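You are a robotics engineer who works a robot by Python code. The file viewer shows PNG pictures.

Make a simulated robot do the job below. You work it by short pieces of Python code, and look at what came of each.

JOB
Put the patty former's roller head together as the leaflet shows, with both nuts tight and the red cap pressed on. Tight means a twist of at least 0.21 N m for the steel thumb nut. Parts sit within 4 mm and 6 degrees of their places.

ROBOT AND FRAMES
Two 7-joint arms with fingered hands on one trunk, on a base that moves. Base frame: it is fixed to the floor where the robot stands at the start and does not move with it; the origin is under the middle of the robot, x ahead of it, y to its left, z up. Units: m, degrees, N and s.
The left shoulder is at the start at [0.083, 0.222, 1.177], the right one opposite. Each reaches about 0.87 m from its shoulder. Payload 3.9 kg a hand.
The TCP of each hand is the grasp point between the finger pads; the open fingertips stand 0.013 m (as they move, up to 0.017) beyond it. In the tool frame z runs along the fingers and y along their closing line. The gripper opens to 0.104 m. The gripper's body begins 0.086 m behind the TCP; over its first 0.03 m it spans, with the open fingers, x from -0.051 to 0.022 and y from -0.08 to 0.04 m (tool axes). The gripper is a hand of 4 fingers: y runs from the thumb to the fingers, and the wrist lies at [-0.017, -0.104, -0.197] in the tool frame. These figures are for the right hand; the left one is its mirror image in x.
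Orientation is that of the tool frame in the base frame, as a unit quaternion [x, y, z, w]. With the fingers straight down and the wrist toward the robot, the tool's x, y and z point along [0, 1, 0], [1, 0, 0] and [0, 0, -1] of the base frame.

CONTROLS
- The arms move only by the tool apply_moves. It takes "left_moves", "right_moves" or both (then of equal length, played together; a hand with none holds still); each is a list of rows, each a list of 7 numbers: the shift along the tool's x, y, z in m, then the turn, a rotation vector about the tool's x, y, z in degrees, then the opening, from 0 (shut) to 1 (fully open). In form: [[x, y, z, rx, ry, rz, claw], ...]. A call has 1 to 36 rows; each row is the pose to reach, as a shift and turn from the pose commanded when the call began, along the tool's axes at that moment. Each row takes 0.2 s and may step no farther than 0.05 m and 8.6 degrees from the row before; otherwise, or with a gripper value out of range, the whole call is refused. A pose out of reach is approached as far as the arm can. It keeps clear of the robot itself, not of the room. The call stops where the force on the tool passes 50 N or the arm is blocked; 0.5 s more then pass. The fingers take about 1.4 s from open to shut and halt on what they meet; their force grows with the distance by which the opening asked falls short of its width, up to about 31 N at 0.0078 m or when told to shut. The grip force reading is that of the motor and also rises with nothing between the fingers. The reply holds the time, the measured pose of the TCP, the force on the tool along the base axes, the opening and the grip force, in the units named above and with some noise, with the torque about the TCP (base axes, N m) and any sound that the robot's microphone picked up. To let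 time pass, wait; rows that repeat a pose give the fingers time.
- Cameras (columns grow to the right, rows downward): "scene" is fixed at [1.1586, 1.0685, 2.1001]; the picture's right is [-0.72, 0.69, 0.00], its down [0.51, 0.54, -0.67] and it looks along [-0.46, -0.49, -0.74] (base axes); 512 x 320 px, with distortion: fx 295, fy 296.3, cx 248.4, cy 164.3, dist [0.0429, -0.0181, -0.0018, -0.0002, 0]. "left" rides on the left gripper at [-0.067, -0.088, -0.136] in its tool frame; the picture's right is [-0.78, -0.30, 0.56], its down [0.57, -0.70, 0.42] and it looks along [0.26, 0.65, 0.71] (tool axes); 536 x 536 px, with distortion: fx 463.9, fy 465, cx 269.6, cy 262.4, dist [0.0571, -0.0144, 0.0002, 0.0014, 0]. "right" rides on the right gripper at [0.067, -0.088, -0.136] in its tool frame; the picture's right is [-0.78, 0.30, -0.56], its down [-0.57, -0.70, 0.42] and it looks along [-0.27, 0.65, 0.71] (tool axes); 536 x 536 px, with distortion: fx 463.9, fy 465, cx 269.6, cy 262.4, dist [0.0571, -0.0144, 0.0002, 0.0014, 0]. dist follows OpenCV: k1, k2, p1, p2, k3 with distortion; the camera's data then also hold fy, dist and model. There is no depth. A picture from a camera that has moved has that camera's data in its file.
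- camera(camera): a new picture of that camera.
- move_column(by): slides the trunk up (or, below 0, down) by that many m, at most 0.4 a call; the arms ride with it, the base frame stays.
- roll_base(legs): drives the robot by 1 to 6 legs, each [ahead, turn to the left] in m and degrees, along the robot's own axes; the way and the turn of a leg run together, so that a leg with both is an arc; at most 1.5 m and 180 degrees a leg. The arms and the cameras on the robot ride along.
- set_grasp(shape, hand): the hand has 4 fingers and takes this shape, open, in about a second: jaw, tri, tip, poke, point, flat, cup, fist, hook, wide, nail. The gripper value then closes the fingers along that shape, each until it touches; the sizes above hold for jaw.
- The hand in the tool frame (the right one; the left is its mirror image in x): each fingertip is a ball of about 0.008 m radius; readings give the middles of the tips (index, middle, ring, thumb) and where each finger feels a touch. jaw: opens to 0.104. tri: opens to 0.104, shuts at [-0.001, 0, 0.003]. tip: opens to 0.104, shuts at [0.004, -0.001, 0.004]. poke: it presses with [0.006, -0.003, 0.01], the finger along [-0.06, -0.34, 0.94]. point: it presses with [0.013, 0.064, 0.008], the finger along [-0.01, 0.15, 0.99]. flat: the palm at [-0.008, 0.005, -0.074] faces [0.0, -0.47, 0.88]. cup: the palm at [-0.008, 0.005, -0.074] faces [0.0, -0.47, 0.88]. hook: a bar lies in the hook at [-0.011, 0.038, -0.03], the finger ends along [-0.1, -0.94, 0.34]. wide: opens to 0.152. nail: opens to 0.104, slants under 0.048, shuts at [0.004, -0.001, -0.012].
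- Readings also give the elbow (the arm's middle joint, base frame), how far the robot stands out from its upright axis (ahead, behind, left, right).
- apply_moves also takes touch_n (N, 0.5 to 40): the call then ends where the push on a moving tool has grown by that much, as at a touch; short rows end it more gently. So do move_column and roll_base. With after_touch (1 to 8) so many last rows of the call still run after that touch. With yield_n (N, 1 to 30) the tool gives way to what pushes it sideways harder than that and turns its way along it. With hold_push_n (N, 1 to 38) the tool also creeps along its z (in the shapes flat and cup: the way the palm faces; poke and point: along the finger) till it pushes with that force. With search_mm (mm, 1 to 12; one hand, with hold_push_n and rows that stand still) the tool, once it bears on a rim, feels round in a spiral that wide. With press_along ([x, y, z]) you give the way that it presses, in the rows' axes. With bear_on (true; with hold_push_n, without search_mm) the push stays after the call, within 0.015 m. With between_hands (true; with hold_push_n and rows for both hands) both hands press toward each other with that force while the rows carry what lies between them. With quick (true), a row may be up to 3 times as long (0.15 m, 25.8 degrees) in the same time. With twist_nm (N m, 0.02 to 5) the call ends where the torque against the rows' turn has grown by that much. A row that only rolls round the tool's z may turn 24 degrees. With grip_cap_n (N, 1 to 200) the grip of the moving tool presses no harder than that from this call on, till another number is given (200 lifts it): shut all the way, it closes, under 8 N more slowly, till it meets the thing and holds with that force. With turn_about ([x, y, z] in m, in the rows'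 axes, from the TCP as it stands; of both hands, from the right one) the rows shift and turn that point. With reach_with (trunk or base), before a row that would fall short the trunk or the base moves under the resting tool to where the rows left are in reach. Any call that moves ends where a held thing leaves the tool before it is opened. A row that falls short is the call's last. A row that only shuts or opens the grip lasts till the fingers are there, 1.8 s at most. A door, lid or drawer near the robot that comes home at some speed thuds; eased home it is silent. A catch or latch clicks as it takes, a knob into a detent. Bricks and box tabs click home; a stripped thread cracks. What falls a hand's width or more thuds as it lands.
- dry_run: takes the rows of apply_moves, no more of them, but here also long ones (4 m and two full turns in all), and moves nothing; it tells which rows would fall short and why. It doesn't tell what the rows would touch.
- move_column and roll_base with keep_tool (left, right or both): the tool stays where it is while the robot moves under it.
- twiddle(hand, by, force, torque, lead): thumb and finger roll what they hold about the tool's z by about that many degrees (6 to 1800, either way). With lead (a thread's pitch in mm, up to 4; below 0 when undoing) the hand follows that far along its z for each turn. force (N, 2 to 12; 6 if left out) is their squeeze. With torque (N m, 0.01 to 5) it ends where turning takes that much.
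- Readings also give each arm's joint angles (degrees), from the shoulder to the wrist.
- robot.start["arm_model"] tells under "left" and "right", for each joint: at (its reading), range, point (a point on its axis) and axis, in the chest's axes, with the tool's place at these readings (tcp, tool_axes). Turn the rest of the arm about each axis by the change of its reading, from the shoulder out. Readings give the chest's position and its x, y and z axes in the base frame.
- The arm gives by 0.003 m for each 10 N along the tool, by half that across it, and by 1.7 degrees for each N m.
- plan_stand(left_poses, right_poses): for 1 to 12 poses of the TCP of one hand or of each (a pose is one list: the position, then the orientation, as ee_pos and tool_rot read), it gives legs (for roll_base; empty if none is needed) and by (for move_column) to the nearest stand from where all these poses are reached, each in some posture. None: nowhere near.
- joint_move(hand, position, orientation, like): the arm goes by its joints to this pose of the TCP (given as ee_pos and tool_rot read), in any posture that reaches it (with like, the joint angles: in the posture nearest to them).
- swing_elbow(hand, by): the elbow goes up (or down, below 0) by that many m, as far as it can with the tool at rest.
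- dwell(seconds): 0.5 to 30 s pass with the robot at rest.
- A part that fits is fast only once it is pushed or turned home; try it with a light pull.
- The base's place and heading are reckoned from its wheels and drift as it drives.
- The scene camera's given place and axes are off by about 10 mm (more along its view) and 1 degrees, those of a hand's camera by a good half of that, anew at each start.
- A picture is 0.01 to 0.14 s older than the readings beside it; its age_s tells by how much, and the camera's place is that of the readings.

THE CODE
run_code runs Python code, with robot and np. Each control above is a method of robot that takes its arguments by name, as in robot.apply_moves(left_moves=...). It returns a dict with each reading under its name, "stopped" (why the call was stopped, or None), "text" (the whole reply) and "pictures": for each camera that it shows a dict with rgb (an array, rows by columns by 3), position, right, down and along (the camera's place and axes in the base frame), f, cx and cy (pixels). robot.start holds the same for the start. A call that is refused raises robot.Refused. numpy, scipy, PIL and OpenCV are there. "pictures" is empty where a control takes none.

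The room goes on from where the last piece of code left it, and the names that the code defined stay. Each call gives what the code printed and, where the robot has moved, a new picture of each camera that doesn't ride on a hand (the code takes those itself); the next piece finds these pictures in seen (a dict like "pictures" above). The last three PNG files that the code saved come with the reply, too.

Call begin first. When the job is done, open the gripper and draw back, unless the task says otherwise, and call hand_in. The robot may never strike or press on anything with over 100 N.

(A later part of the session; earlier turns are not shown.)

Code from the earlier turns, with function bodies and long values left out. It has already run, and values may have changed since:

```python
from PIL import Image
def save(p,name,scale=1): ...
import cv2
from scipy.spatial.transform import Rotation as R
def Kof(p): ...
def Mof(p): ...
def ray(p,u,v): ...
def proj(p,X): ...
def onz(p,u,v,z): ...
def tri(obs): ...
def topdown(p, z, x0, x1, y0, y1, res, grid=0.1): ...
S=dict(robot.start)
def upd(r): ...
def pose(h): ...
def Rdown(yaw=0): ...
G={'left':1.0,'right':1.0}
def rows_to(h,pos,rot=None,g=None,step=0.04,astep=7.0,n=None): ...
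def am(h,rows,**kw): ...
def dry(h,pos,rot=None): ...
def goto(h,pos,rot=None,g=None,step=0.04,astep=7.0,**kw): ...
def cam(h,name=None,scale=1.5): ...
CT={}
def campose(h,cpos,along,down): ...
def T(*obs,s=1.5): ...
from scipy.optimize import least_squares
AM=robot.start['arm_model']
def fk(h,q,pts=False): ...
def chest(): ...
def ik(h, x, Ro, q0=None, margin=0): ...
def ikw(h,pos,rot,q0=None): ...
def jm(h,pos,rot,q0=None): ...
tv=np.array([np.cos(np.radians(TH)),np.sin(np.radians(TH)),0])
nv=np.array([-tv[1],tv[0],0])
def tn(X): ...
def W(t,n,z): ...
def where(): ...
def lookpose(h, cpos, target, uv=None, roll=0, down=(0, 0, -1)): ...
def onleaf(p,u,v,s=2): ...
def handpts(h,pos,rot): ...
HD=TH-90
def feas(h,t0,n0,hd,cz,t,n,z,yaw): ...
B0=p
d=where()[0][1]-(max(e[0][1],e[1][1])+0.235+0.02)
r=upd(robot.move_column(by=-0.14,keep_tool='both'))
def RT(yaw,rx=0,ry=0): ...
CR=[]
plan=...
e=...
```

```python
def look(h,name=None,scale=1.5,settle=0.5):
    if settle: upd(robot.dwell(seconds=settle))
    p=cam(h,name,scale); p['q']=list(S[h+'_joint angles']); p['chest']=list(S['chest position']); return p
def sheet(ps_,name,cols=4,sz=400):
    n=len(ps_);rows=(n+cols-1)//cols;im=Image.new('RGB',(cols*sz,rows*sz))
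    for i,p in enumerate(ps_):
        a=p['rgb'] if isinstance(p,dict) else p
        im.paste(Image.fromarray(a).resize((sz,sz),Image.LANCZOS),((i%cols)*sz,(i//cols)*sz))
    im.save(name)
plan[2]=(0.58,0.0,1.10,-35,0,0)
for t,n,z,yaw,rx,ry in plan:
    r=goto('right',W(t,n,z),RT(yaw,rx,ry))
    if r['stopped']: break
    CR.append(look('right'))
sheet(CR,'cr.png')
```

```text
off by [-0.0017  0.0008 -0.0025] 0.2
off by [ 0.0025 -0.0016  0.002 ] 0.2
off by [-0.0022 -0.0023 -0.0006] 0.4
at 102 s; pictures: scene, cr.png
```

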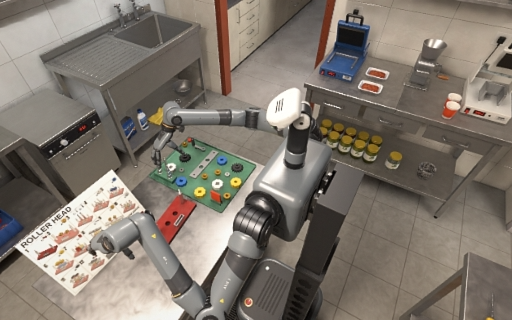

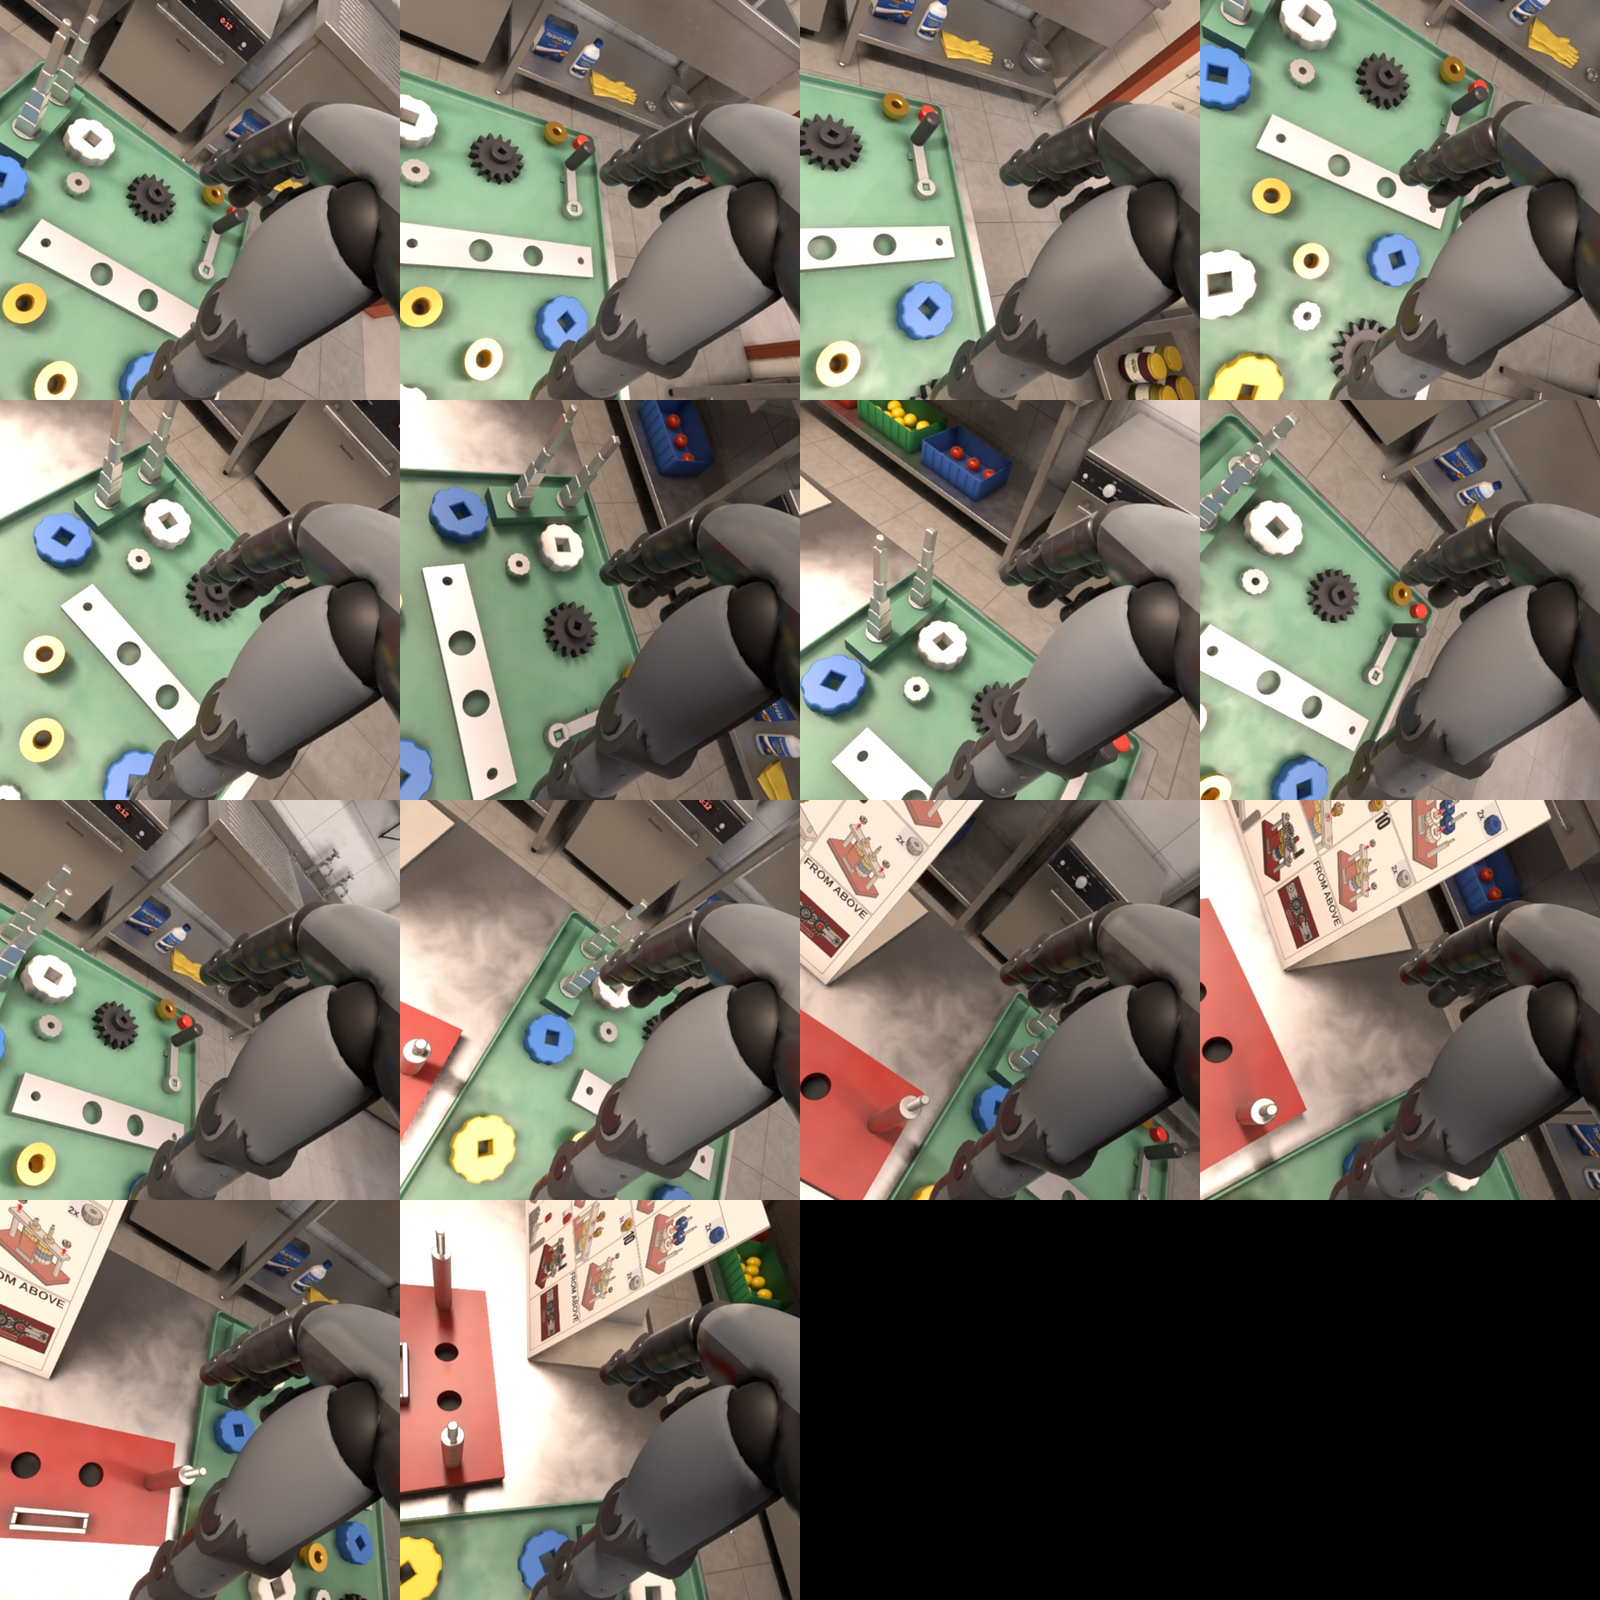

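```python
import pickle
from scipy.sparse import lil_matrix
def handmask(h):
    poly=np.array([(392,345),(470,268),(600,212),(640,195),(804,220),(804,620),(570,775),(430,804),(250,804),(318,680),(392,635),(432,555),(510,455),(448,415)])/1.5
    if h=='left': poly[:,0]=536-poly[:,0]+3
    m=np.full((536,536),255,np.uint8); cv2.fillPoly(m,[poly.astype(np.int32)],0); return cv2.erode(m,np.ones((7,7)))
def undist(p,uv): return cv2.undistortPoints(np.array(uv,float).reshape(-1,1,2),Kof(p),np.array(p['dist'],float))[:,0]
def orth(M): u,s,vt=np.linalg.svd(M); return u@vt
def tracks(ims,h,tol=0.03):
    sift=cv2.SIFT_create(contrastThreshold=0.02,enable_precise_upscale=True); F=[]
    for p in ims:
        k,d=sift.detectAndCompute(cv2.cvtColor(p['rgb'],cv2.COLOR_RGB2GRAY),handmask(h)); keep=[i for i,x in enumerate(k) if x.size<14]
        uv=np.array([k[i].pt for i in keep]); n=undist(p,uv); D=np.c_[n,np.ones(len(n))]@Mof(p).T; D/=np.linalg.norm(D,axis=1)[:,None]; F.append((n,d[keep],D))
    out=[];bf=cv2.BFMatcher()
    for i in range(len(ims)):
        for j in range(i+1,len(ims)):
            b=ims[j]['position']-ims[i]['position']
            for m,m2 in bf.knnMatch(F[i][1],F[j][1],k=2):
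                if m.distance<0.65*m2.distance:
                    a,c=F[i][2][m.queryIdx],F[j][2][m.trainIdx]; nn=np.cross(b,a);nn/=np.linalg.norm(nn)
                    if abs(nn@c)<tol*(1+0.01/np.linalg.norm(b)): out.append((i,j,*F[i][0][m.queryIdx],*F[j][0][m.trainIdx]))
    return np.array(out)
def calib_epi(ims,Mt):
    I=Mt[:,0].astype(int);J=Mt[:,1].astype(int);Ms=np.array([orth(Mof(p)) for p in ims]);Ps=np.array([p['position'] for p in ims])
    def f(x):
        Q=R.from_rotvec(x[:3]).as_matrix(); P=Ps+Ms@x[3:6]; M=Ms@Q
        a=np.einsum('nij,nj->ni',M[I],np.c_[Mt[:,2:4],np.ones(len(I))]);c=np.einsum('nij,nj->ni',M[J],np.c_[Mt[:,4:6],np.ones(len(I))]);b=P[J]-P[I]
        e=np.einsum('ni,ni->n',np.cross(b,a),c); return 464*e/np.sqrt((np.cross(b,a)**2).sum(1)+(np.cross(b,c)**2).sum(1))
    s=least_squares(f,np.zeros(6),loss='soft_l1',f_scale=1.0,x_scale=0.01); s=least_squares(f,s.x,loss='cauchy',f_scale=0.4,x_scale=0.01)
    print('n',len(I),'med before',np.median(abs(f(np.zeros(6)))),'after',np.median(abs(f(s.x))),'rot deg',np.degrees(s.x[:3]),'t mm',s.x[3:]*1000,'sd',np.sqrt(np.diag(np.linalg.inv(s.jac.T@s.jac)))*0.4*np.r_[[57.3]*3,[1000]*3])
    return s.x,f(s.x)
MtR=tracks(CR,'right'); xR,res=calib_epi(CR,MtR)
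for i in range(len(CR)):
    k=(MtR[:,0]==i)|(MtR[:,1]==i); print(i,k.sum(),np.median(abs(res[k])).round(2))
```

```text
n 2037 med before 1.5217462242462751 after 0.4299103414138384 rot deg [-0.3556  0.3844 -0.5264] t mm [ 2.7531 -2.9792 -0.8758] sd [0.0198 0.0211 0.0184 0.2127 0.1976 0.1769]
0 331 0.38
1 479 0.28
2 365 0.35
3 368 0.42
4 238 0.97
5 272 1.54
6 222 0.99
7 258 0.55
8 303 0.33
9 114 0.43
10 292 1.04
11 340 0.16
12 333 0.61
13 159 0.25
at 102 s; pictures: none, as the robot has not moved
```

```python
from scipy.ndimage import map_coordinates,gaussian_filter1d
XC={'right':xR.copy(),'left':np.zeros(6)}
def C(p,x=None):
    if x is None: x=XC[p['hand']]
    M=orth(Mof(p)); q=dict(p); q['position']=p['position']+M@x[3:6]; M=M@R.from_rotvec(x[:3]).as_matrix(); q['right'],q['down'],q['along']=M.T; return q
def projf(p,P):
    Xc=(np.asarray(P)-p['position'])@Mof(p)
    x=Xc[...,0]/Xc[...,2];y=Xc[...,1]/Xc[...,2];k1,k2,p1,p2,k3=p['dist'];r2=x*x+y*y;d=1+k1*r2+k2*r2*r2
    u=p['f']*(x*d+2*p1*x*y+p2*(r2+2*x*x))+p['cx'];v=p['fy']*(y*d+p1*(r2+2*y*y)+2*p2*x*y)+p['cy']
    bad=(Xc[...,2]<=0)|(r2>2)
    return np.stack([np.where(bad,-50,u),np.where(bad,-50,v)],-1)
def Wa(t,n,z): 
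    t,n,z=np.broadcast_arrays(t,n,z); return t[...,None]*tv+n[...,None]*nv+z[...,None]*np.array([0,0,1.])
def rect(p,t,n,z,half=0.03,res=0.0002,grid=0.01,half2=None):
    # robot's view: up = -n (far), left = +t
    if half2 is None: half2=half
    ts=t+np.arange(half,-half,-res); ns=n+np.arange(-half2,half2,res); NN,TT=np.meshgrid(ns,ts,indexing='ij')
    uv=projf(p,Wa(TT,NN,z)).astype('f4'); im=cv2.remap(np.ascontiguousarray(p['rgb']),uv[...,0],uv[...,1],cv2.INTER_CUBIC)
    if grid:
        for g in np.arange(np.ceil((t-half)/grid)*grid,t+half,grid):
            j=int(round((t+half-g)/res)); cv2.line(im,(j,0),(j,8),(0,255,255),1); cv2.putText(im,'%d'%round(g*1000),(j-12,20),0,0.38,(255,0,255),1)
            for g2 in np.arange(np.ceil((n-half2)/grid)*grid,n+half2,grid):
                i=int(round((g2-n+half2)/res)); cv2.circle(im,(j,i),1,(255,0,255),-1)
        for g in np.arange(np.ceil((n-half2)/grid)*grid,n+half2,grid):
            i=int(round((g-n+half2)/res)); cv2.line(im,(0,i),(8,i),(0,255,255),1); cv2.putText(im,'%d'%round(g*1000),(9,i+4),0,0.38,(255,0,255),1)
    return im
Image.fromarray(np.hstack([rect(C(CR[i]),0.65,-0.06,0.878,0.19,0.0005,0.02,0.25) for i in (3,5)])).save('m1.png')
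Image.fromarray(np.vstack([rect(C(CR[i]),0.96,0.0,0.885,0.15,0.0003,0.02,0.07) for i in (12,13)])).save('m2.png')
```

```text
at 102 s; pictures: m1.png, m2.png
```

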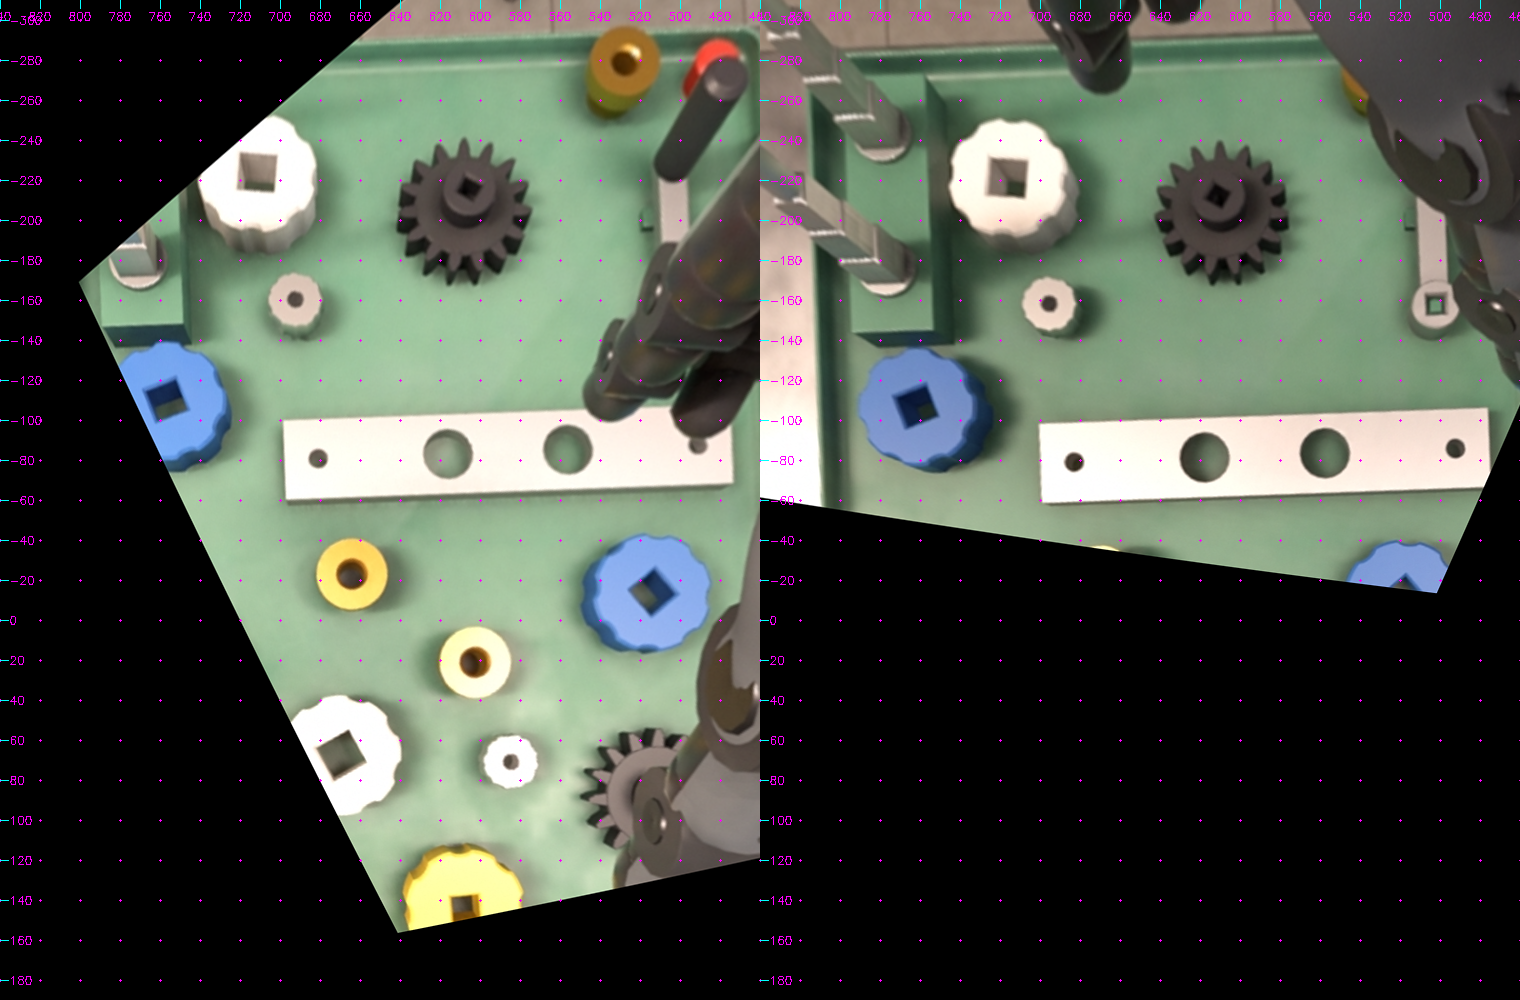

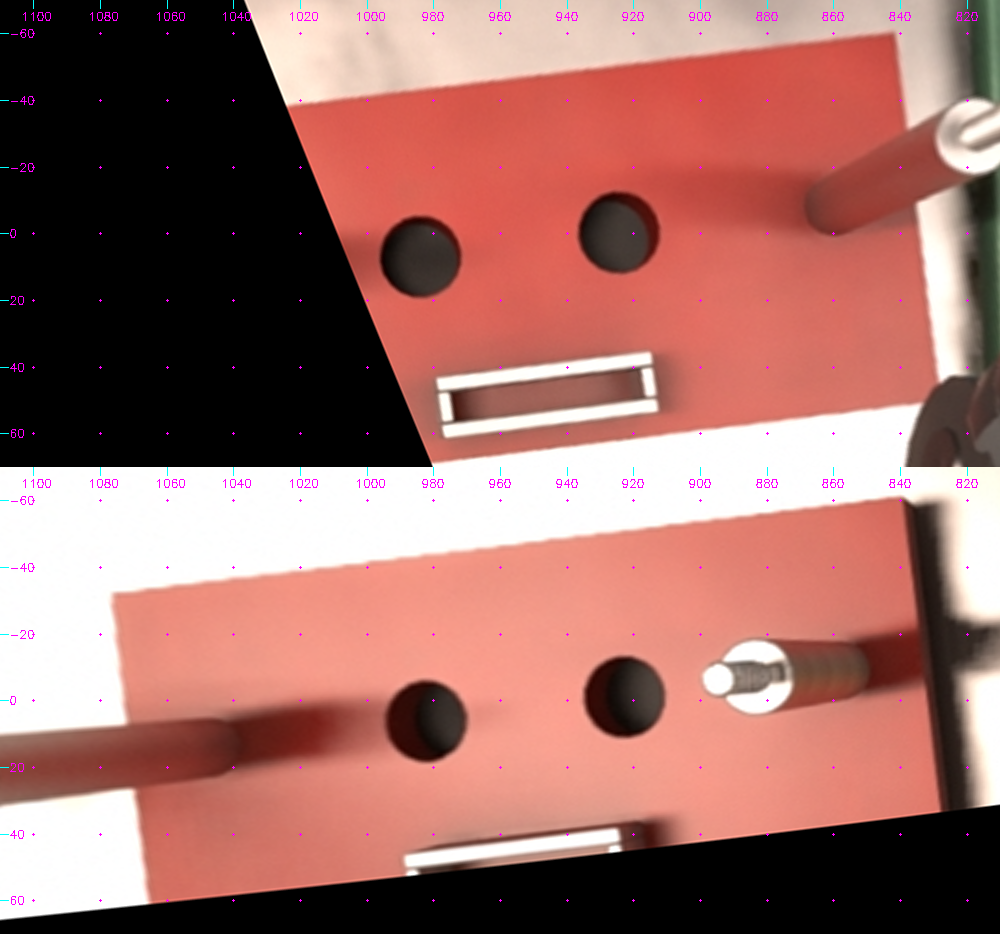

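```python
def shape_pts(kind,par,N=64):
    t,n,r=par[:3]
    if kind=='c':
        a=np.linspace(0,2*np.pi,N,endpoint=False); nr=np.c_[np.cos(a),np.sin(a)]; return np.array([t,n])+r*nr,nr
    if kind=='s':
        P=[];Nn=[]
        for k in range(4):
            a=np.radians(par[3])+k*np.pi/2; nr=np.array([np.cos(a),np.sin(a)]); tg=np.array([-nr[1],nr[0]])
            for s in np.linspace(-.72,.72,N//4): P.append(np.array([t,n])+r*nr+r*s*tg);Nn.append(nr)
        return np.array(P),np.array(Nn)
def sample(p,uv):
    img=p['rgb'].astype('f4'); return np.stack([map_coordinates(img[...,c],[uv[...,1],uv[...,0]],order=1,mode='nearest') for c in range(3)],-1)
def fitshape(p,kind,par,z,search=0.003,mask=None,fixr=False,w0=0.002,frame=None):
    # frame: function mapping (t,n) to 3D ; default horizontal plane z
    par=np.array(par,float)
    F=frame if frame else (lambda A: Wa(A[...,0],A[...,1],z))
    def valid(uv):
        ok=(uv[...,0]>2)&(uv[...,0]<533)&(uv[...,1]>2)&(uv[...,1]<533)
        if mask is not None: ok&=mask[np.clip(uv[...,1],0,535).astype(int),np.clip(uv[...,0],0,535).astype(int)]>0
        return ok
    P,Nn=shape_pts(kind,par)
    if valid(projf(p,F(P))).mean()<0.5: return None
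    if search>0:
        g=np.arange(-search,search+1e-9,0.0005); D=np.stack(np.meshgrid(g,g),-1).reshape(-1,1,2)
        e=0.0007; a=sample(p,projf(p,F(P+D+e*Nn)));b=sample(p,projf(p,F(P+D-e*Nn)))
        sc=(np.sqrt(np.linalg.norm(a-b,axis=-1))*valid(projf(p,F(P+D)))).mean(1); par[:2]+=D[np.argmax(sc),0]
    for w in (w0,w0*.7,w0*.7):
        P,Nn=shape_pts(kind,par); s=np.linspace(-w,w,41); Q=P[:,None]+s[None,:,None]*Nn[:,None]; uv=projf(p,F(Q))
        pr=sample(p,uv); px=np.linalg.norm(uv[:,-1]-uv[:,0],axis=-1).mean()/40
        gr=np.linalg.norm(gaussian_filter1d(pr,0.6/px,axis=1,order=1,mode='nearest'),axis=-1); k=np.argmax(gr*np.exp(-.5*(s/w)**2),1)
        ok=valid(uv).all(1)&(k>1)&(k<39)&(gr[np.arange(len(k)),k]/px>4)
        if ok.sum()<12: return None
        E=Q[np.arange(len(k)),k][ok]; N_=Nn[ok]; idx=np.where(ok)[0]
        def f(x):
            if fixr: x=np.r_[x[:2],par[2],x[3:]]
            if kind=='c': return (np.linalg.norm(E-x[:2],axis=1)-x[2])*1000
            A,B=shape_pts(kind,x); return ((E-A[idx])*B[idx]).sum(1)*1000
        so=least_squares(f,par,loss='cauchy',f_scale=0.2,x_scale=[.001,.001,.001,5][:len(par)]); par=np.r_[so.x[:2],par[2] if fixr else so.x[2],so.x[3:]]
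    return dict(par=par,inl=(abs(so.fun)<0.35).sum()/64,uv=projf(p,F(par[:2])),E=projf(p,F(E)))
FE=dict(bushA=('c',[.6645,-.022,.0175],.888),bushB=('c',[.603,.021,.0175],.888),brA=('c',[.617,-.082,.012],.878),brB=('c',[.557,-.085,.012],.878),bra=('c',[.682,-.080,.0045],.878),brb=('c',[.492,-.087,.0045],.878),
 blue1=('s',[.758,-.107,.0085,-15],.888),blue2=('s',[.516,-.012,.0085,42],.888),white2=('s',[.713,-.215,.0095,0],.892),white1=('s',[.669,.067,.0095,-25],.892),h1=('c',[.923,-.001,.012],.885),h2=('c',[.983,.0065,.012],.885),nut2=('c',[.694,-.158,.004],.882),nut1=('c',[.585,.071,.004],.882))
def observe(ims,FE,search=0.004,mininl=0.6):
    O=[]
    for i,p in enumerate(ims):
        m=p.get('mask',handmask(p['hand'])); cp=C(p)
        for k,(kind,par,z) in FE.items():
            r=fitshape(cp,kind,par,z,search,m)
            if r and r['inl']>mininl: O.append((i,k,r['uv'],r['par'],r['inl']))
    return O
def refine_FE(ims,O,FE):
    for k in FE:
        ob=[(C(ims[i]),*uv) for i,kk,uv,pa,_ in O if kk==k]
        if len(ob)>=2:
            X,e=tri(ob); X=tn(X); pa=np.median([pa for i,kk,uv,pa,_ in O if kk==k],0); FE[k]=(FE[k][0],[X[0],X[1],*pa[2:]],X[2]); print(k,len(ob),X,pa[2:],np.array(e)*1000)
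for it in range(2):
    O=observe(CR,FE); refine_FE(CR,O,FE); print()
```

```text
bushA 5 [ 0.6642 -0.0219  0.8867] [0.0172] [0.5 0.7 0.3 0.7 0.2]
bushB 5 [0.604  0.0215 0.886 ] [0.0173] [0.3 1.  1.  0.1 0.6]
brA 8 [ 0.6165 -0.0831  0.8783] [0.0124] [0.2 0.7 0.6 0.2 2.2 2.1 0.3 0.5]
brB 8 [ 0.5564 -0.0852  0.8782] [0.0124] [0.2 0.7 0.8 0.1 2.2 2.1 0.2 0.5]
bra 9 [ 0.6812 -0.0808  0.8779] [0.0047] [0.5 0.5 0.2 1.9 2.5 2.4 0.2 0.6 0.6]
brb 4 [ 0.4926 -0.0866  0.88  ] [0.0046] [0.8 0.5 1.1 1.1]
blue1 6 [ 0.7556 -0.1062  0.8863] [ 0.0086 13.9833] [0.6 2.  2.6 2.  0.5 0.7]
blue2 5 [ 0.5177 -0.0126  0.8862] [ 0.0081 40.584 ] [0.7 0.9 0.1 0.4 0.5]
white2 8 [ 0.7109 -0.2176  0.887 ] [ 0.009 -4.476] [0.5 0.7 0.2 2.1 2.4 1.9 0.5 0.8]
h1 4 [ 0.9233 -0.0011  0.883 ] [0.0122] [1.1 0.3 0.8 0.2]
h2 2 [0.9838 0.0064 0.8821] [0.0122] [0.1 0.1]
nut2 9 [ 0.6925 -0.1584  0.8818] [0.0039] [0.5 0.6 0.1 2.  2.4 2.  0.2 0.4 0.6]

bushA 5 [ 0.6642 -0.0219  0.8867] [0.0173] [0.5 0.7 0.3 0.7 0.2]
bushB 5 [0.604  0.0215 0.8859] [0.0174] [0.3 1.  1.  0.1 0.6]
brA 8 [ 0.6165 -0.0831  0.8783] [0.0124] [0.2 0.7 0.6 0.2 2.2 2.1 0.3 0.5]
brB 8 [ 0.5564 -0.0852  0.8782] [0.0124] [0.2 0.7 0.8 0.1 2.2 2.1 0.3 0.5]
bra 9 [ 0.6812 -0.0808  0.8779] [0.0047] [0.5 0.5 0.2 1.9 2.5 2.4 0.2 0.6 0.6]
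brb 4 [ 0.4926 -0.0866  0.88  ] [0.0046] [0.8 0.5 1.1 1.1]
blue1 6 [ 0.7555 -0.1061  0.8862] [ 0.0083 21.1208] [0.6 1.9 2.5 2.3 0.5 0.8]
blue2 5 [ 0.5176 -0.0126  0.8858] [ 0.0082 40.4648] [0.7 0.9 0.2 0.5 0.5]
white2 8 [ 0.7109 -0.2176  0.887 ] [ 0.0091 -4.5633] [0.5 0.7 0.2 2.1 2.4 1.9 0.5 0.8]
h1 4 [ 0.9233 -0.0011  0.883 ] [0.0123] [1.1 0.3 0.8 0.2]
h2 2 [0.9838 0.0064 0.8821] [0.0122] [0.1 0.1]
nut2 9 [ 0.6925 -0.1584  0.8818] [0.004] [0.5 0.6 0.1 2.  2.4 2.  0.2 0.4 0.6]
at 102 s; pictures: none, as the robot has not moved
```

```python
def BA(ims,O,FE,h,perview=None,verbose=True):
    keys=[k for k in FE if sum(o[1]==k for o in O)>=2]; O=[o for o in O if o[1] in keys]
    X0=np.array([W(FE[k][1][0],FE[k][1][1],FE[k][2]) for k in keys]); nk=len(keys)
    def f(x):
        cs=[C(p,x[:6]) for p in ims]; X=x[6:6+3*nk].reshape(-1,3)
        return np.concatenate([projf(cs[i],X[keys.index(k)])-uv for i,k,uv,_,_ in O])
    s=least_squares(f,np.r_[XC[h],X0.ravel()],x_scale=0.001,loss='soft_l1',f_scale=0.5)
    r=s.fun.reshape(-1,2)
    print('rot',np.degrees(s.x[:3]),'t',s.x[3:6]*1000,'rms',np.sqrt((r**2).mean()))
    for i in range(len(ims)):
        k=[j for j,o in enumerate(O) if o[0]==i]
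        if k and verbose: print(i,len(k),r[k].mean(0).round(2),r[k].std(0).round(2),ims[i]['q'])
    return s.x[:6],dict(zip(keys,s.x[6:].reshape(-1,3)))
x,PX=BA(CR,O,FE,'right')
```

```text
rot [-1.0177  0.6825 -0.7333] t [-0.7462 -5.6853  0.2823] rms 0.9505038086177482
0 7 [-0.24  0.45] [0.27 0.17] [19.6, 13.8, -14.5, 118.0, 5.0, -98.0, 24.7]
1 9 [-0.32  0.1 ] [0.32 0.18] [21.0, 12.1, -21.1, 117.2, -10.2, -108.0, 47.8]
2 5 [ 1.97 -0.22] [0.21 0.24] [20.5, 12.7, -17.4, 116.0, -13.2, -110.2, 51.3]
3 9 [ 0.32 -0.45] [0.43 0.4 ] [24.7, 22.0, -15.1, 114.3, 21.4, -115.3, 40.6]
4 8 [-2.29  0.  ] [0.97 0.23] [33.5, 26.1, -7.0, 94.8, 42.9, -99.4, 7.4]
5 7 [1.04 0.42] [0.33 0.39] [39.8, 30.8, -10.0, 86.9, 50.2, -94.0, -20.2]
6 4 [ 0.19 -2.34] [0.17 0.77] [35.6, 21.2, -2.9, 89.9, 44.6, -85.0, 7.4]
7 7 [-0.7  -0.06] [0.41 0.13] [50.9, 18.1, -28.6, 83.1, 16.6, -107.3, 31.8]
8 6 [0.3  0.29] [0.3  0.31] [32.9, 19.4, -40.4, 112.3, -9.3, -107.3, 54.2]
9 3 [0.06 0.32] [0.18 0.31] [40.7, 12.8, -35.0, 102.5, 16.5, -106.0, 50.3]
10 1 [-2.03  0.96] [0. 0.] [42.2, 12.5, -47.0, 105.2, 12.4, -96.5, 53.5]
11 1 [ 0.21 -0.44] [0. 0.] [53.3, 14.5, -40.5, 89.0, 39.9, -87.9, 20.3]
12 4 [ 0.43 -0.32] [0.44 0.48] [63.1, 9.9, -59.8, 91.7, 33.5, -106.9, 92.3]
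13 2 [-0.17  0.07] [0.1 0. ] [64.7, 28.9, -45.3, 76.6, 78.3, -79.5, -6.2]
at 102 s; pictures: none, as the robot has not moved
```

```python
def axes_w(h,q,ch,Cm=None):
    if Cm is None: Cm=np.array(S['chest axes']).T
    m=AM[h]; Rm=np.eye(3); t=np.zeros(3); P=[];A=[]
    for i in range(7):
        a=np.array(m['axis'][i]);a=a/np.linalg.norm(a);p=np.array(m['point'][i])
        P.append(Rm@p+t);A.append(Rm@a)
        Ri=cv2.Rodrigues(a*np.radians(q[i]-m['at'][i]))[0]
        t=Rm@(p-Ri@p)+t; Rm=Rm@Ri
    return np.array(P)@Cm.T+ch,np.array(A)@Cm.T
def Cj(p,x,dq):
    if 'JP' not in p: p['JP'],p['JA']=axes_w(p['hand'],p['q'],np.array(p['chest']))
    q=C(p,x); w=p['JA']*dq[:,None]; q['position']=q['position']+np.cross(w,q['position']-p['JP']).sum(0)
    M=cv2.Rodrigues(w.sum(0))[0]@Mof(q); q['right'],q['down'],q['along']=M.T; return q
def gtorque(p):
    if 'JP' not in p: p['JP'],p['JA']=axes_w(p['hand'],p['q'],np.array(p['chest']))
    P,A=p['JP'],p['JA']; ms=[((P[1]+P[3])/2,2.0,2),((P[3]+P[5])/2,1.5,4),(p['tp']+p['tr'].apply([-0.01*(1 if p['hand']=='right' else -1),-0.04,-0.11]),1.2,6)]
    return np.array([sum(np.cross(c-P[i],[0,0,-9.81*m])@A[i] for c,m,j in ms if j>=i) for i in range(7)])
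def BA2(ims,O,FE,h,basis,prior=0.3):
    keys=[k for k in FE if sum(o[1]==k for o in O)>=2]; O=[o for o in O if o[1] in keys]
    X0=np.array([W(FE[k][1][0],FE[k][1][1],FE[k][2]) for k in keys]); nk=len(keys); nb=basis.shape[1]
    def f(x):
        B=x[6:6+7*nb].reshape(nb,7); cs=[Cj(p,x[:6],(basis[i]*B).sum(0)) for i,p in enumerate(ims)]; X=x[6+7*nb:].reshape(-1,3)
        return np.r_[np.concatenate([projf(cs[i],X[keys.index(k)])-uv for i,k,uv,_,_ in O]),0.3*np.degrees(B.ravel())/prior]
    s=least_squares(f,np.r_[XC[h],np.zeros(7*nb),X0.ravel()],x_scale=0.001)
    r=s.fun[:2*len(O)]; print('rot',np.degrees(s.x[:3]),'t',s.x[3:6]*1000,'rms',np.sqrt((r**2).mean())); print(np.degrees(s.x[6:6+7*nb].reshape(nb,7)).round(2)); return s
Q=np.array([p['q'] for p in CR]); dQ=np.sign(np.diff(np.vstack([[27.4,13.7,-11.7,120,7.6,-107.2,24.7],Q]),axis=0)); GT=np.array([gtorque(p) for p in CR]); one=np.ones_like(Q)
print(GT.round(2))
for nm,b in dict(off=[one],dirn=[dQ],gsign=[np.sign(GT)],off_dir=[one,dQ],off_g=[one,np.sign(GT)]).items():
    print(nm); BA2(CR,O,FE,'right',np.stack(b,1))
```

```text
[[-10.08  -1.35  -2.15  -5.66   1.04  -0.71  -0.05]
 [ -9.87  -0.68  -2.05  -5.34   1.18  -0.56  -0.05]
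 [ -9.9   -1.27  -1.93  -5.3    1.2   -0.52  -0.04]
 [-10.69  -2.5   -3.22  -5.13   0.97  -0.31  -0.02]
 [-12.9   -4.35  -3.62  -5.6    0.66  -0.49  -0.03]
 [-13.84  -5.03  -4.24  -5.38   0.64  -0.51  -0.03]
 [-13.58  -4.09  -2.95  -6.2    0.48  -0.75  -0.04]
 [-14.46  -2.44  -3.97  -4.92   1.26  -0.24  -0.02]
 [-10.76  -0.13  -4.09  -4.84   1.33  -0.39  -0.05]
 [-12.15   0.15  -3.94  -5.11   1.17  -0.42  -0.04]
 [-11.44   1.22  -4.73  -5.     1.32  -0.51  -0.05]
 [-13.7   -0.56  -5.35  -4.79   1.03  -0.57  -0.04]
 [-12.45  -0.1   -6.23  -3.38   1.38  -0.02  -0.03]
 [-15.36  -3.19  -6.65  -3.24   0.55  -0.52  -0.04]]
off
rot [-0.8393  0.6468 -0.5525] t [-1.5626 -4.3273  1.6683] rms 0.8616542520288536
[[-0.35  0.08  0.12 -0.08  0.18 -0.03 -0.18]]
dirn
rot [-1.1569  0.7423 -0.8946] t [-1.7344 -6.3837  3.3449] rms 0.8304092716435835
[[-0.    0.02  0.02  0.01 -0.02 -0.05 -0.05]]
gsign
rot [-0.8388  0.6496 -0.5696] t [-1.5522 -4.3302  1.6122] rms 0.8608301469986189
[[ 0.37 -0.01 -0.12  0.12  0.18  0.03  0.18]]
off_dir
rot [-1.0195  0.8424 -0.9147] t [-3.0263 -5.4708  3.1071] rms 0.8077031776135593
[[-0.28  0.32  0.11  0.28  0.16 -0.07  0.05]
 [ 0.    0.02  0.01  0.02 -0.03 -0.05 -0.08]]
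off_g
rot [-0.9139  0.6384 -0.2748] t [-1.5778 -4.6424  1.6273] rms 0.8580395841725637
[[-0.41  0.15  0.07 -0.01  0.09 -0.02 -0.23]
 [ 0.41 -0.02 -0.07  0.01  0.09  0.02  0.23]]
at 102 s; pictures: none, as the robot has not moved
```

```python
def BA3(ims,O,FE,h,js,views):
    O=[o for o in O if o[0] in views]
    keys=[k for k in FE if sum(o[1]==k for o in O)>=2]; O=[o for o in O if o[1] in keys]
    X0=np.array([W(FE[k][1][0],FE[k][1][1],FE[k][2]) for k in keys]); n=len(views)*len(js)
    def f(x):
        B=x[6:6+n].reshape(len(views),len(js)); cs={}
        for a,i in enumerate(views):
            dq=np.zeros(7);dq[js]=B[a];cs[i]=Cj(ims[i],x[:6],dq)
        X=x[6+n:].reshape(-1,3)
        return np.r_[np.concatenate([projf(cs[i],X[keys.index(k)])-uv for i,k,uv,_,_ in O]),0.3*np.degrees(B.ravel())/0.5]
    s=least_squares(f,np.r_[XC[h],np.zeros(n),X0.ravel()],x_scale=0.001)
    r=s.fun[:2*len(O)]; print(js,'rot',np.degrees(s.x[:3]),'t',s.x[3:6]*1000,'rms',np.sqrt((r**2).mean())); print(np.degrees(s.x[6:6+n].reshape(-1,len(js)).T).round(2))
for j in range(7): BA3(CR,O,FE,'right',[j],list(range(10)))
for p in CR: print(p['chest'],p['age_s'],(p['tr'].inv().apply(p['position']-p['tp'])*1000).round(1))
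```

```text
[0] rot [-0.7992  0.6101 -0.6255] t [-1.5795 -3.3891  4.0727] rms 0.6720231098538446
[[-0.03  0.01  0.04  0.16 -0.02  0.08  0.1  -0.01 -0.06  0.03]]
[1] rot [-0.3128  0.2045 -0.6781] t [0.4313 2.8571 0.092 ] rms 0.5647285461573165
[[-0.24 -0.07  0.11 -0.14 -0.51 -0.48 -0.45 -0.24 -0.04 -0.02]]
[2] rot [-0.6479  0.7278 -0.8965] t [-3.4796 -0.4131  1.8604] rms 0.4177896086797035
[[0.22 0.33 0.67 0.51 0.1  0.32 0.48 0.69 0.19 0.37]]
[3] rot [-0.7195  0.159  -0.4501] t [ 0.8786 -2.3514  3.3432] rms 0.7548868899652482
[[ 0.01  0.02 -0.06  0.25  0.19  0.25  0.35  0.23 -0.06  0.04]]
[4] rot [-0.203   0.5611 -0.703 ] t [-0.0607  1.6167 -0.5524] rms 0.5107970929337877
[[ 0.31  0.18 -0.09  0.19  0.7   0.44  0.61  0.38  0.16  0.22]]
[5] rot [-0.6706 -0.5427 -0.543 ] t [ 1.5017 -3.7984  1.4368] rms 0.5935201857265872
[[ 0.01 -0.22 -0.34  0.04  0.24  0.68  0.5   0.32 -0.09  0.08]]
[6] rot [-1.1335  1.2898 -0.7981] t [-6.1893 -5.0106  2.9417] rms 0.7402827670359384
[[-0.07  0.11 -0.29  0.75  0.4  -0.08 -0.18  0.41 -0.15 -0.49]]
[0.6045, 0.7497, 1.3356] 0.034 [  66.1  -88.  -137.5]
[0.6052, 0.7509, 1.3318] 0.04 [  66.2  -86.8 -136.8]
[0.6047, 0.7495, 1.3309] 0.028 [  67.2  -88.5 -134.4]
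[0.6045, 0.7494, 1.3313] 0.019 [  66.7  -87.  -134.8]
[0.6049, 0.7492, 1.3313] 0.026 [  65.6  -87.5 -137.4]
[0.6049, 0.7494, 1.3313] 0.049 [  69.   -87.8 -136.5]
[0.6049, 0.7496, 1.3313] 0.034 [  66.8  -88.3 -134.7]
[0.6055, 0.7495, 1.3332] 0.049 [  66.8  -88.2 -136.3]
[0.6043, 0.7495, 1.3329] 0.042 [  68.1  -86.6 -136.4]
[0.6044, 0.7492, 1.3334] 0.032 [  66.6  -88.  -135.8]
[0.6044, 0.7496, 1.3326] 0.022 [  65.3  -87.8 -135.2]
[0.6044, 0.7493, 1.3329] 0.046 [  65.9  -88.4 -135.6]
[0.605, 0.7496, 1.3324] 0.04 [  68.5  -89.8 -135.2]
[0.6035, 0.7489, 1.3309] 0.019 [  66.2  -88.2 -135.6]
at 102 s; pictures: none, as the robot has not moved
```

```python
Cm=np.array(S['chest axes']).T
for p in CR:
    x,Ro=fk('right',p['q']); x=Cm@x+p['chest']; Ro=Cm@Ro
    M=orth(Mof(p))
    print('tp-fk',(tn(p['tp']-x)*1000).round(1),'cam in fk',(Ro.T@(p['position']-x)*1000).round(1),'rot tr-fk',(p['tr']*R.from_matrix(Ro).inv()).as_rotvec(degrees=True).round(2),'cam-tr',R.from_matrix(p['tr'].inv().as_matrix()@M@CT['right'][1].T).as_rotvec(degrees=True).round(2))
```

```text
tp-fk [ 0.1 -0.2 -1.4] cam in fk [  66.5  -87.9 -135.9] rot tr-fk [-0.11  0.06 -0.04] cam-tr [-0.02  0.03 -0.13]
tp-fk [-0.1  0.   0. ] cam in fk [  65.9  -86.9 -136.9] rot tr-fk [0.09 0.05 0.24] cam-tr [-0.12  0.08  0.12]
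tp-fk [-0.2  0.3  1. ] cam in fk [  66.6  -88.5 -135.5] rot tr-fk [ 0.08 -0.04  0.13] cam-tr [-0.08 -0.13  0.05]
tp-fk [0.  1.5 2.4] cam in fk [  66.3  -89.3 -136.5] rot tr-fk [ 0.01 -0.04  0.08] cam-tr [-0.03 -0.15 -0.02]
tp-fk [-0.7  0.3  1. ] cam in fk [  65.2  -88.3 -138.3] rot tr-fk [-0.05 -0.01 -0.02] cam-tr [ 0.03  0.03 -0.03]
tp-fk [-0.9 -0.2  1.1] cam in fk [  68.2  -88.5 -137.5] rot tr-fk [-0.01 -0.04 -0.07] cam-tr [ 0.01 -0.03 -0.12]
tp-fk [-2.1  0.9  2.8] cam in fk [  66.6  -89.9 -137.6] rot tr-fk [-0.1   0.05 -0.12] cam-tr [-0.    0.01 -0.12]
tp-fk [-1.2  0.4 -1.3] cam in fk [  65.9  -88.2 -134.6] rot tr-fk [0.02 0.02 0.04] cam-tr [-0.06 -0.12 -0.13]
tp-fk [-0.8  1.4 -1.2] cam in fk [  67.6  -88.  -135. ] rot tr-fk [-0.1   0.04 -0.12] cam-tr [-0.   -0.01 -0.18]
tp-fk [ 0.6  0.7 -0.4] cam in fk [  67.4  -88.9 -135. ] rot tr-fk [-0.14  0.06 -0.01] cam-tr [-0.01  0.06 -0.13]
tp-fk [ 0.3  0.2 -0.2] cam in fk [  65.9  -87.7 -135.1] rot tr-fk [ 0.06  0.1  -0.02] cam-tr [-0.16 -0.02 -0.09]
tp-fk [ 0.8  0.4 -0.5] cam in fk [  66.7  -88.3 -135.1] rot tr-fk [-0.02 -0.09 -0.04] cam-tr [ 0.03 -0.12 -0.04]
tp-fk [-2.   0.9  0.3] cam in fk [  66.3  -90.  -135.5] rot tr-fk [ 0.08 -0.01  0.02] cam-tr [-0.08 -0.   -0.18]
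tp-fk [ 0.6  0.8 -0.3] cam in fk [  67.4  -87.6 -135.2] rot tr-fk [ 0.04  0.06 -0.26] cam-tr [-0.13 -0.14 -0.28]
at 102 s; pictures: none, as the robot has not moved
```

```python
NOM={'right':(np.array([0.0666,-0.0883,-0.136]),orth(CT['right'][1])),'left':(np.array([-0.0666,-0.0883,-0.136]),orth(CT['left'][1]))}
def variant(p,wp,wr):
    h=p['hand'];x,Ro=fk(h,p['q']); Cm=orth(p.get('Cm',np.array(S['chest axes']).T)); x=Cm@x+p['chest']; Ro=Cm@orth(Ro)
    Rt=p['tr'].as_matrix()
    Ps=[p['position'],p['tp']+Rt@NOM[h][0],x+Ro@NOM[h][0]]; Ms=[Mof(p),Rt@NOM[h][1],Ro@NOM[h][1]]
    q=dict(p); q['position']=sum(w*a for w,a in zip(wp,Ps))/sum(wp); M=orth(sum(w*a for w,a in zip(wr,Ms))); q['right'],q['down'],q['along']=M.T; return q
for wp,wr in [((1,0,0),(1,0,0)),((0,1,0),(0,1,0)),((0,1,0),(1,0,0)),((0,0,1),(0,0,1)),((0,0,1),(1,0,0)),((1,1,1),(1,1,1)),((1,1,1),(1,0,0))]:
    print(wp,wr,end=' '); BA([variant(p,wp,wr) for p in CR],O,FE,'right',verbose=False)
```

```text
(1, 0, 0) (1, 0, 0) rot [-1.0177  0.6825 -0.7333] t [-0.7462 -5.6853  0.2823] rms 0.9505038094376423
(0, 1, 0) (0, 1, 0) rot [ 0.0057  0.2552 -0.1676] t [2.1697 0.1973 2.8829] rms 0.6711986838065248
(0, 1, 0) (1, 0, 0) rot [-0.239   0.3658 -0.3133] t [ 1.8628 -1.0251  1.4143] rms 0.626011204348555
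(0, 0, 1) (0, 0, 1) rot [ 0.0048  0.4887 -0.335 ] t [1.5619 1.1806 1.8971] rms 0.6081364498697253
(0, 0, 1) (1, 0, 0) rot [-0.4407  0.5652 -0.3126] t [ 0.9815 -1.7698  1.2636] rms 0.6174135165569831
(1, 1, 1) (1, 1, 1) rot [-0.2498  0.4438 -0.3766] t [ 1.2826 -0.8258  1.7707] rms 0.4827091727344355
(1, 1, 1) (1, 0, 0) rot [-0.4942  0.5389 -0.4328] t [ 0.6097 -2.3324  1.272 ] rms 0.47319643024966845
at 102 s; pictures: none, as the robot has not moved
```

```python
goto('right',W(0.60,0.0,1.06),RT(0,0,0))
FE2={k:FE[k] for k in ('bushA','bushB','bra','brA','nut2')}
def report():
    p=look('right'); x,Ro=fk('right',p['q']); x=np.array(S['chest axes']).T@x+p['chest']
    o=observe([p],FE2)
    print((tn(p['tp'])*1000).round(1),(tn(x)*1000).round(1),(tn(p['position'])*1000).round(1),p['along'],{k:uv.round(2) for _,k,uv,_,_ in o if k in('bushA','bra')}); return p
report()
for d in (0,0.001,-0.001,0.005,-0.005,0.02,-0.02,0.02,-0.02):
    am('right',[[d,0,0,0,0,0,1.0]]); print(d,end=' '); report()
```

```text
[ 599.6   -1.7 1058.9] [ 599.5   -1.1 1058.6] [ 663.9   87.5 1195.6] [-0.0658 -0.6982 -0.7129] {'bushA': array([ 37.94, 354.33]), 'bra': array([ 66.81, 276.08])}
0 [ 599.8   -3.  1059.3] [ 599.6   -1.2 1058.6] [ 664.1   87.3 1195.6] [-0.0657 -0.6981 -0.7129] {'bushA': array([ 38.12, 354.86]), 'bra': array([ 66.96, 276.48])}
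0.001 [ 601.    -1.  1058.3] [ 600.1   -1.8 1058.5] [ 665.6   87.3 1194.7] [-0.0647 -0.6988 -0.7124] {'bushA': array([ 39.15, 355.64]), 'bra': array([ 67.87, 277.2 ])}
-0.001 [ 600.9   -1.  1058.3] [ 600.1   -1.7 1058.6] [ 665.5   87.4 1194.7] [-0.0648 -0.6988 -0.7123] {'bushA': array([ 39.04, 355.58]), 'bra': array([ 67.77, 277.1 ])}
0.005 [ 604.7   -2.4 1058.4] [ 605.1   -2.3 1059.4] [ 670.    85.7 1194.6] [-0.0645 -0.6986 -0.7126] {'bushA': array([ 45.34, 360.08]), 'bra': array([ 73.14, 281.25])}
-0.005 [ 600.4   -3.1 1058.2] [ 600.8   -1.6 1058.5] [ 666.4   87.3 1194.6] [-0.0644 -0.6979 -0.7132] {'bushA': array([ 38.49, 355.3 ]), 'bra': array([ 67.35, 276.76])}
0.02 [ 620.    -2.2 1057.2] [ 620.2   -1.6 1058.4] [ 686.6   86.9 1194.7] [-0.0642 -0.6978 -0.7134] {'bushA': array([ 68.68, 371.8 ]), 'bra': array([ 93.15, 292.5 ])}
-0.02 [ 600.3   -2.5 1059.9] [ 600.9   -0.8 1058.5] [ 665.9   86.8 1195.1] [-0.0635 -0.6973 -0.714 ] {'bushA': array([ 39.17, 354.9 ]), 'bra': array([ 67.83, 276.55])}
0.02 [ 619.8   -1.4 1058.6] [ 620.7   -0.6 1057.7] [ 684.2   87.3 1194.9] [-0.0646 -0.6989 -0.7123] {'bushA': array([ 68.85, 371.03]), 'bra': array([ 93.24, 291.84])}
-0.02 [ 600.2   -2.  1058.6] [ 600.9   -1.1 1058.1] [ 666.6   87.7 1195.3] [-0.0636 -0.6995 -0.7117] {'bushA': array([ 39.71, 354.75]), 'bra': array([ 68.34, 276.39])}
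at 115 s; pictures: scene
```

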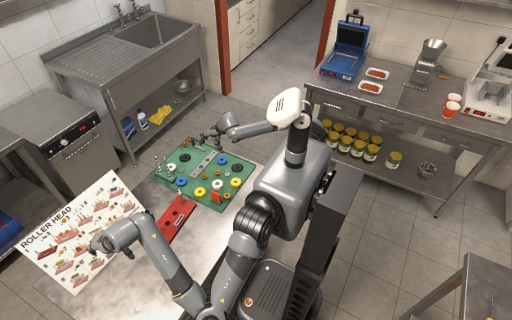

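```python
def est(h):
    x,Ro=fk(h,S[h+'_joint angles']); Cm=orth(np.array(S['chest axes']).T); x=Cm@x+np.array(S['chest position']); Ro=Cm@orth(Ro)
    tp=np.array(S[h+'_ee_pos']); Rt=R.from_quat(S[h+'_tool_rot']).as_matrix()
    return (x+tp)/2,R.from_matrix(orth(Ro+Rt))
def look(h,name=None,scale=1.5,settle=0.5):
    if settle: upd(robot.dwell(seconds=settle))
    p=dict(robot.camera(camera=h)['pictures'][h]); p['hand']=h
    p['tp']=np.array(S[h+'_ee_pos']);p['tr']=R.from_quat(S[h+'_tool_rot'])
    p['q']=list(S[h+'_joint angles']); p['chest']=list(S['chest position']); p['Cm']=np.array(S['chest axes']).T; p['tips']=np.array(S[h+'_fingertips'])
    p=variant(p,(1,1,1),(2,1,1))
    M=Mof(p)@NOM[h][1].T; p['Rt']=M; p['Pt']=p['position']-M@NOM[h][0]
    if name: save(C(p),name,scale)
    return p
CR=[variant(p,(1,1,1),(2,1,1)) for p in CR]
XC['right'],PX=BA(CR,O,FE,'right',verbose=False)
# commanded pose tracking
CMD={h:est(h) for h in('left','right')}
def pose(h): return CMD[h]
def am(h,rows,**kw):
    r=upd(robot.apply_moves(**{h+'_moves':rows},**kw)); G[h]=rows[-1][6]
    p0,r0=CMD[h]; last=np.array(rows[-1]); pc=p0+r0.apply(last[:3]); rc=r0*R.from_rotvec(last[3:6],degrees=True)
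    pe,re=est(h)
    if r['stopped'] or any(k in kw for k in('hold_push_n','yield_n','turn_about','search_mm')) or np.linalg.norm(pe-pc)>0.005 or (re.inv()*rc).magnitude()>0.04: CMD[h]=(pe,re)
    else:
        k=0.3 if np.linalg.norm(S[h+'_force'])<2.5 else 0.0
        CMD[h]=(pc+k*(pe-pc),rc*R.from_rotvec(k*(rc.inv()*re).as_rotvec()))
    if r['stopped']: print('STOP:',r['stopped'])
    for l in r['text'].split('\n'):
        if 'sound' in l or 'heard' in l or 'short' in l: print('  >>',l)
    return r
def sync(h): CMD[h]=est(h)
def shape(h,s):
    r=upd(robot.set_grasp(shape=s,hand=h)); G[h]=1.0; return r
def grip(h,g,**kw): return am(h,[[0,0,0,0,0,0,float(g)]],**kw)
ims=[]
for s in('tri','tip','nail'):
    shape('right',s)
    for g in (1.0,0.55,0.33,0.12):
        grip('right',g); p=look('right'); ims.append(p); print(s,g,S['right_gripper_width'],S['right_fingertips'])
sheet(ims,'sh.png')
```

```text
rot [-0.3031  0.4653 -0.3845] t [ 1.147  -1.1474  1.6135] rms 0.46936696723428367
tri 1.0 0.1037 [[0.0116, 0.0585, 0.0027], [-0.0111, 0.0596, 0.0032], [-0.0296, -0.0073, -0.0542], [0.0001, -0.0599, 0.0006]]
tri 0.55 0.0551 [[0.0092, 0.0358, 0.0038], [-0.0097, 0.0361, 0.0045], [-0.0296, -0.0073, -0.0542], [-0.0001, -0.037, 0.0026]]
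tri 0.33 0.0335 [[0.0086, 0.0242, 0.0041], [-0.0116, 0.0244, 0.0048], [-0.0296, -0.0073, -0.0542], [0.0, -0.0262, 0.0034]]
tri 0.12 0.0117 [[0.0077, 0.0138, 0.0034], [-0.0106, 0.0138, 0.0037], [-0.0296, -0.0073, -0.0542], [-0.0005, -0.0155, 0.0026]]
tip 1.0 0.1042 [[0.012, 0.0572, 0.0023], [-0.0109, -0.0031, -0.0464], [-0.0296, -0.0073, -0.0542], [0.0005, -0.06, 0.0006]]
tip 0.55 0.0541 [[0.0102, 0.0347, 0.0042], [-0.0109, -0.0031, -0.0464], [-0.0296, -0.0073, -0.0542], [-0.0006, -0.0372, 0.0018]]
tip 0.33 0.034 [[0.0087, 0.024, 0.004], [-0.0109, -0.0031, -0.0464], [-0.0296, -0.0073, -0.0542], [0.0001, -0.0268, 0.003]]
tip 0.12 0.0123 [[0.0072, 0.013, 0.0059], [-0.0109, -0.0031, -0.0464], [-0.0296, -0.0073, -0.0542], [0.0008, -0.0148, 0.0029]]
nail 1.0 0.0959 [[0.0123, 0.0577, 0.0033], [-0.0109, -0.0031, -0.0464], [-0.0296, -0.0073, -0.0542], [0.0006, -0.06, 0.0005]]
nail 0.55 0.0525 [[0.0097, 0.0297, -0.0091], [-0.0107, -0.0046, -0.0462], [-0.0302, -0.0064, -0.0536], [0.0011, -0.0319, -0.0106]]
nail 0.33 0.0345 [[0.0085, 0.024, -0.0105], [-0.0107, -0.0046, -0.0462], [-0.0302, -0.0064, -0.0536], [0.0012, -0.0266, -0.0142]]
nail 0.12 0.012 [[0.0079, 0.0132, -0.0121], [-0.0107, -0.0046, -0.0462], [-0.0302, -0.0064, -0.0536], [0.0011, -0.015, -0.013]]
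at 138 s; pictures: scene, sh.png
```

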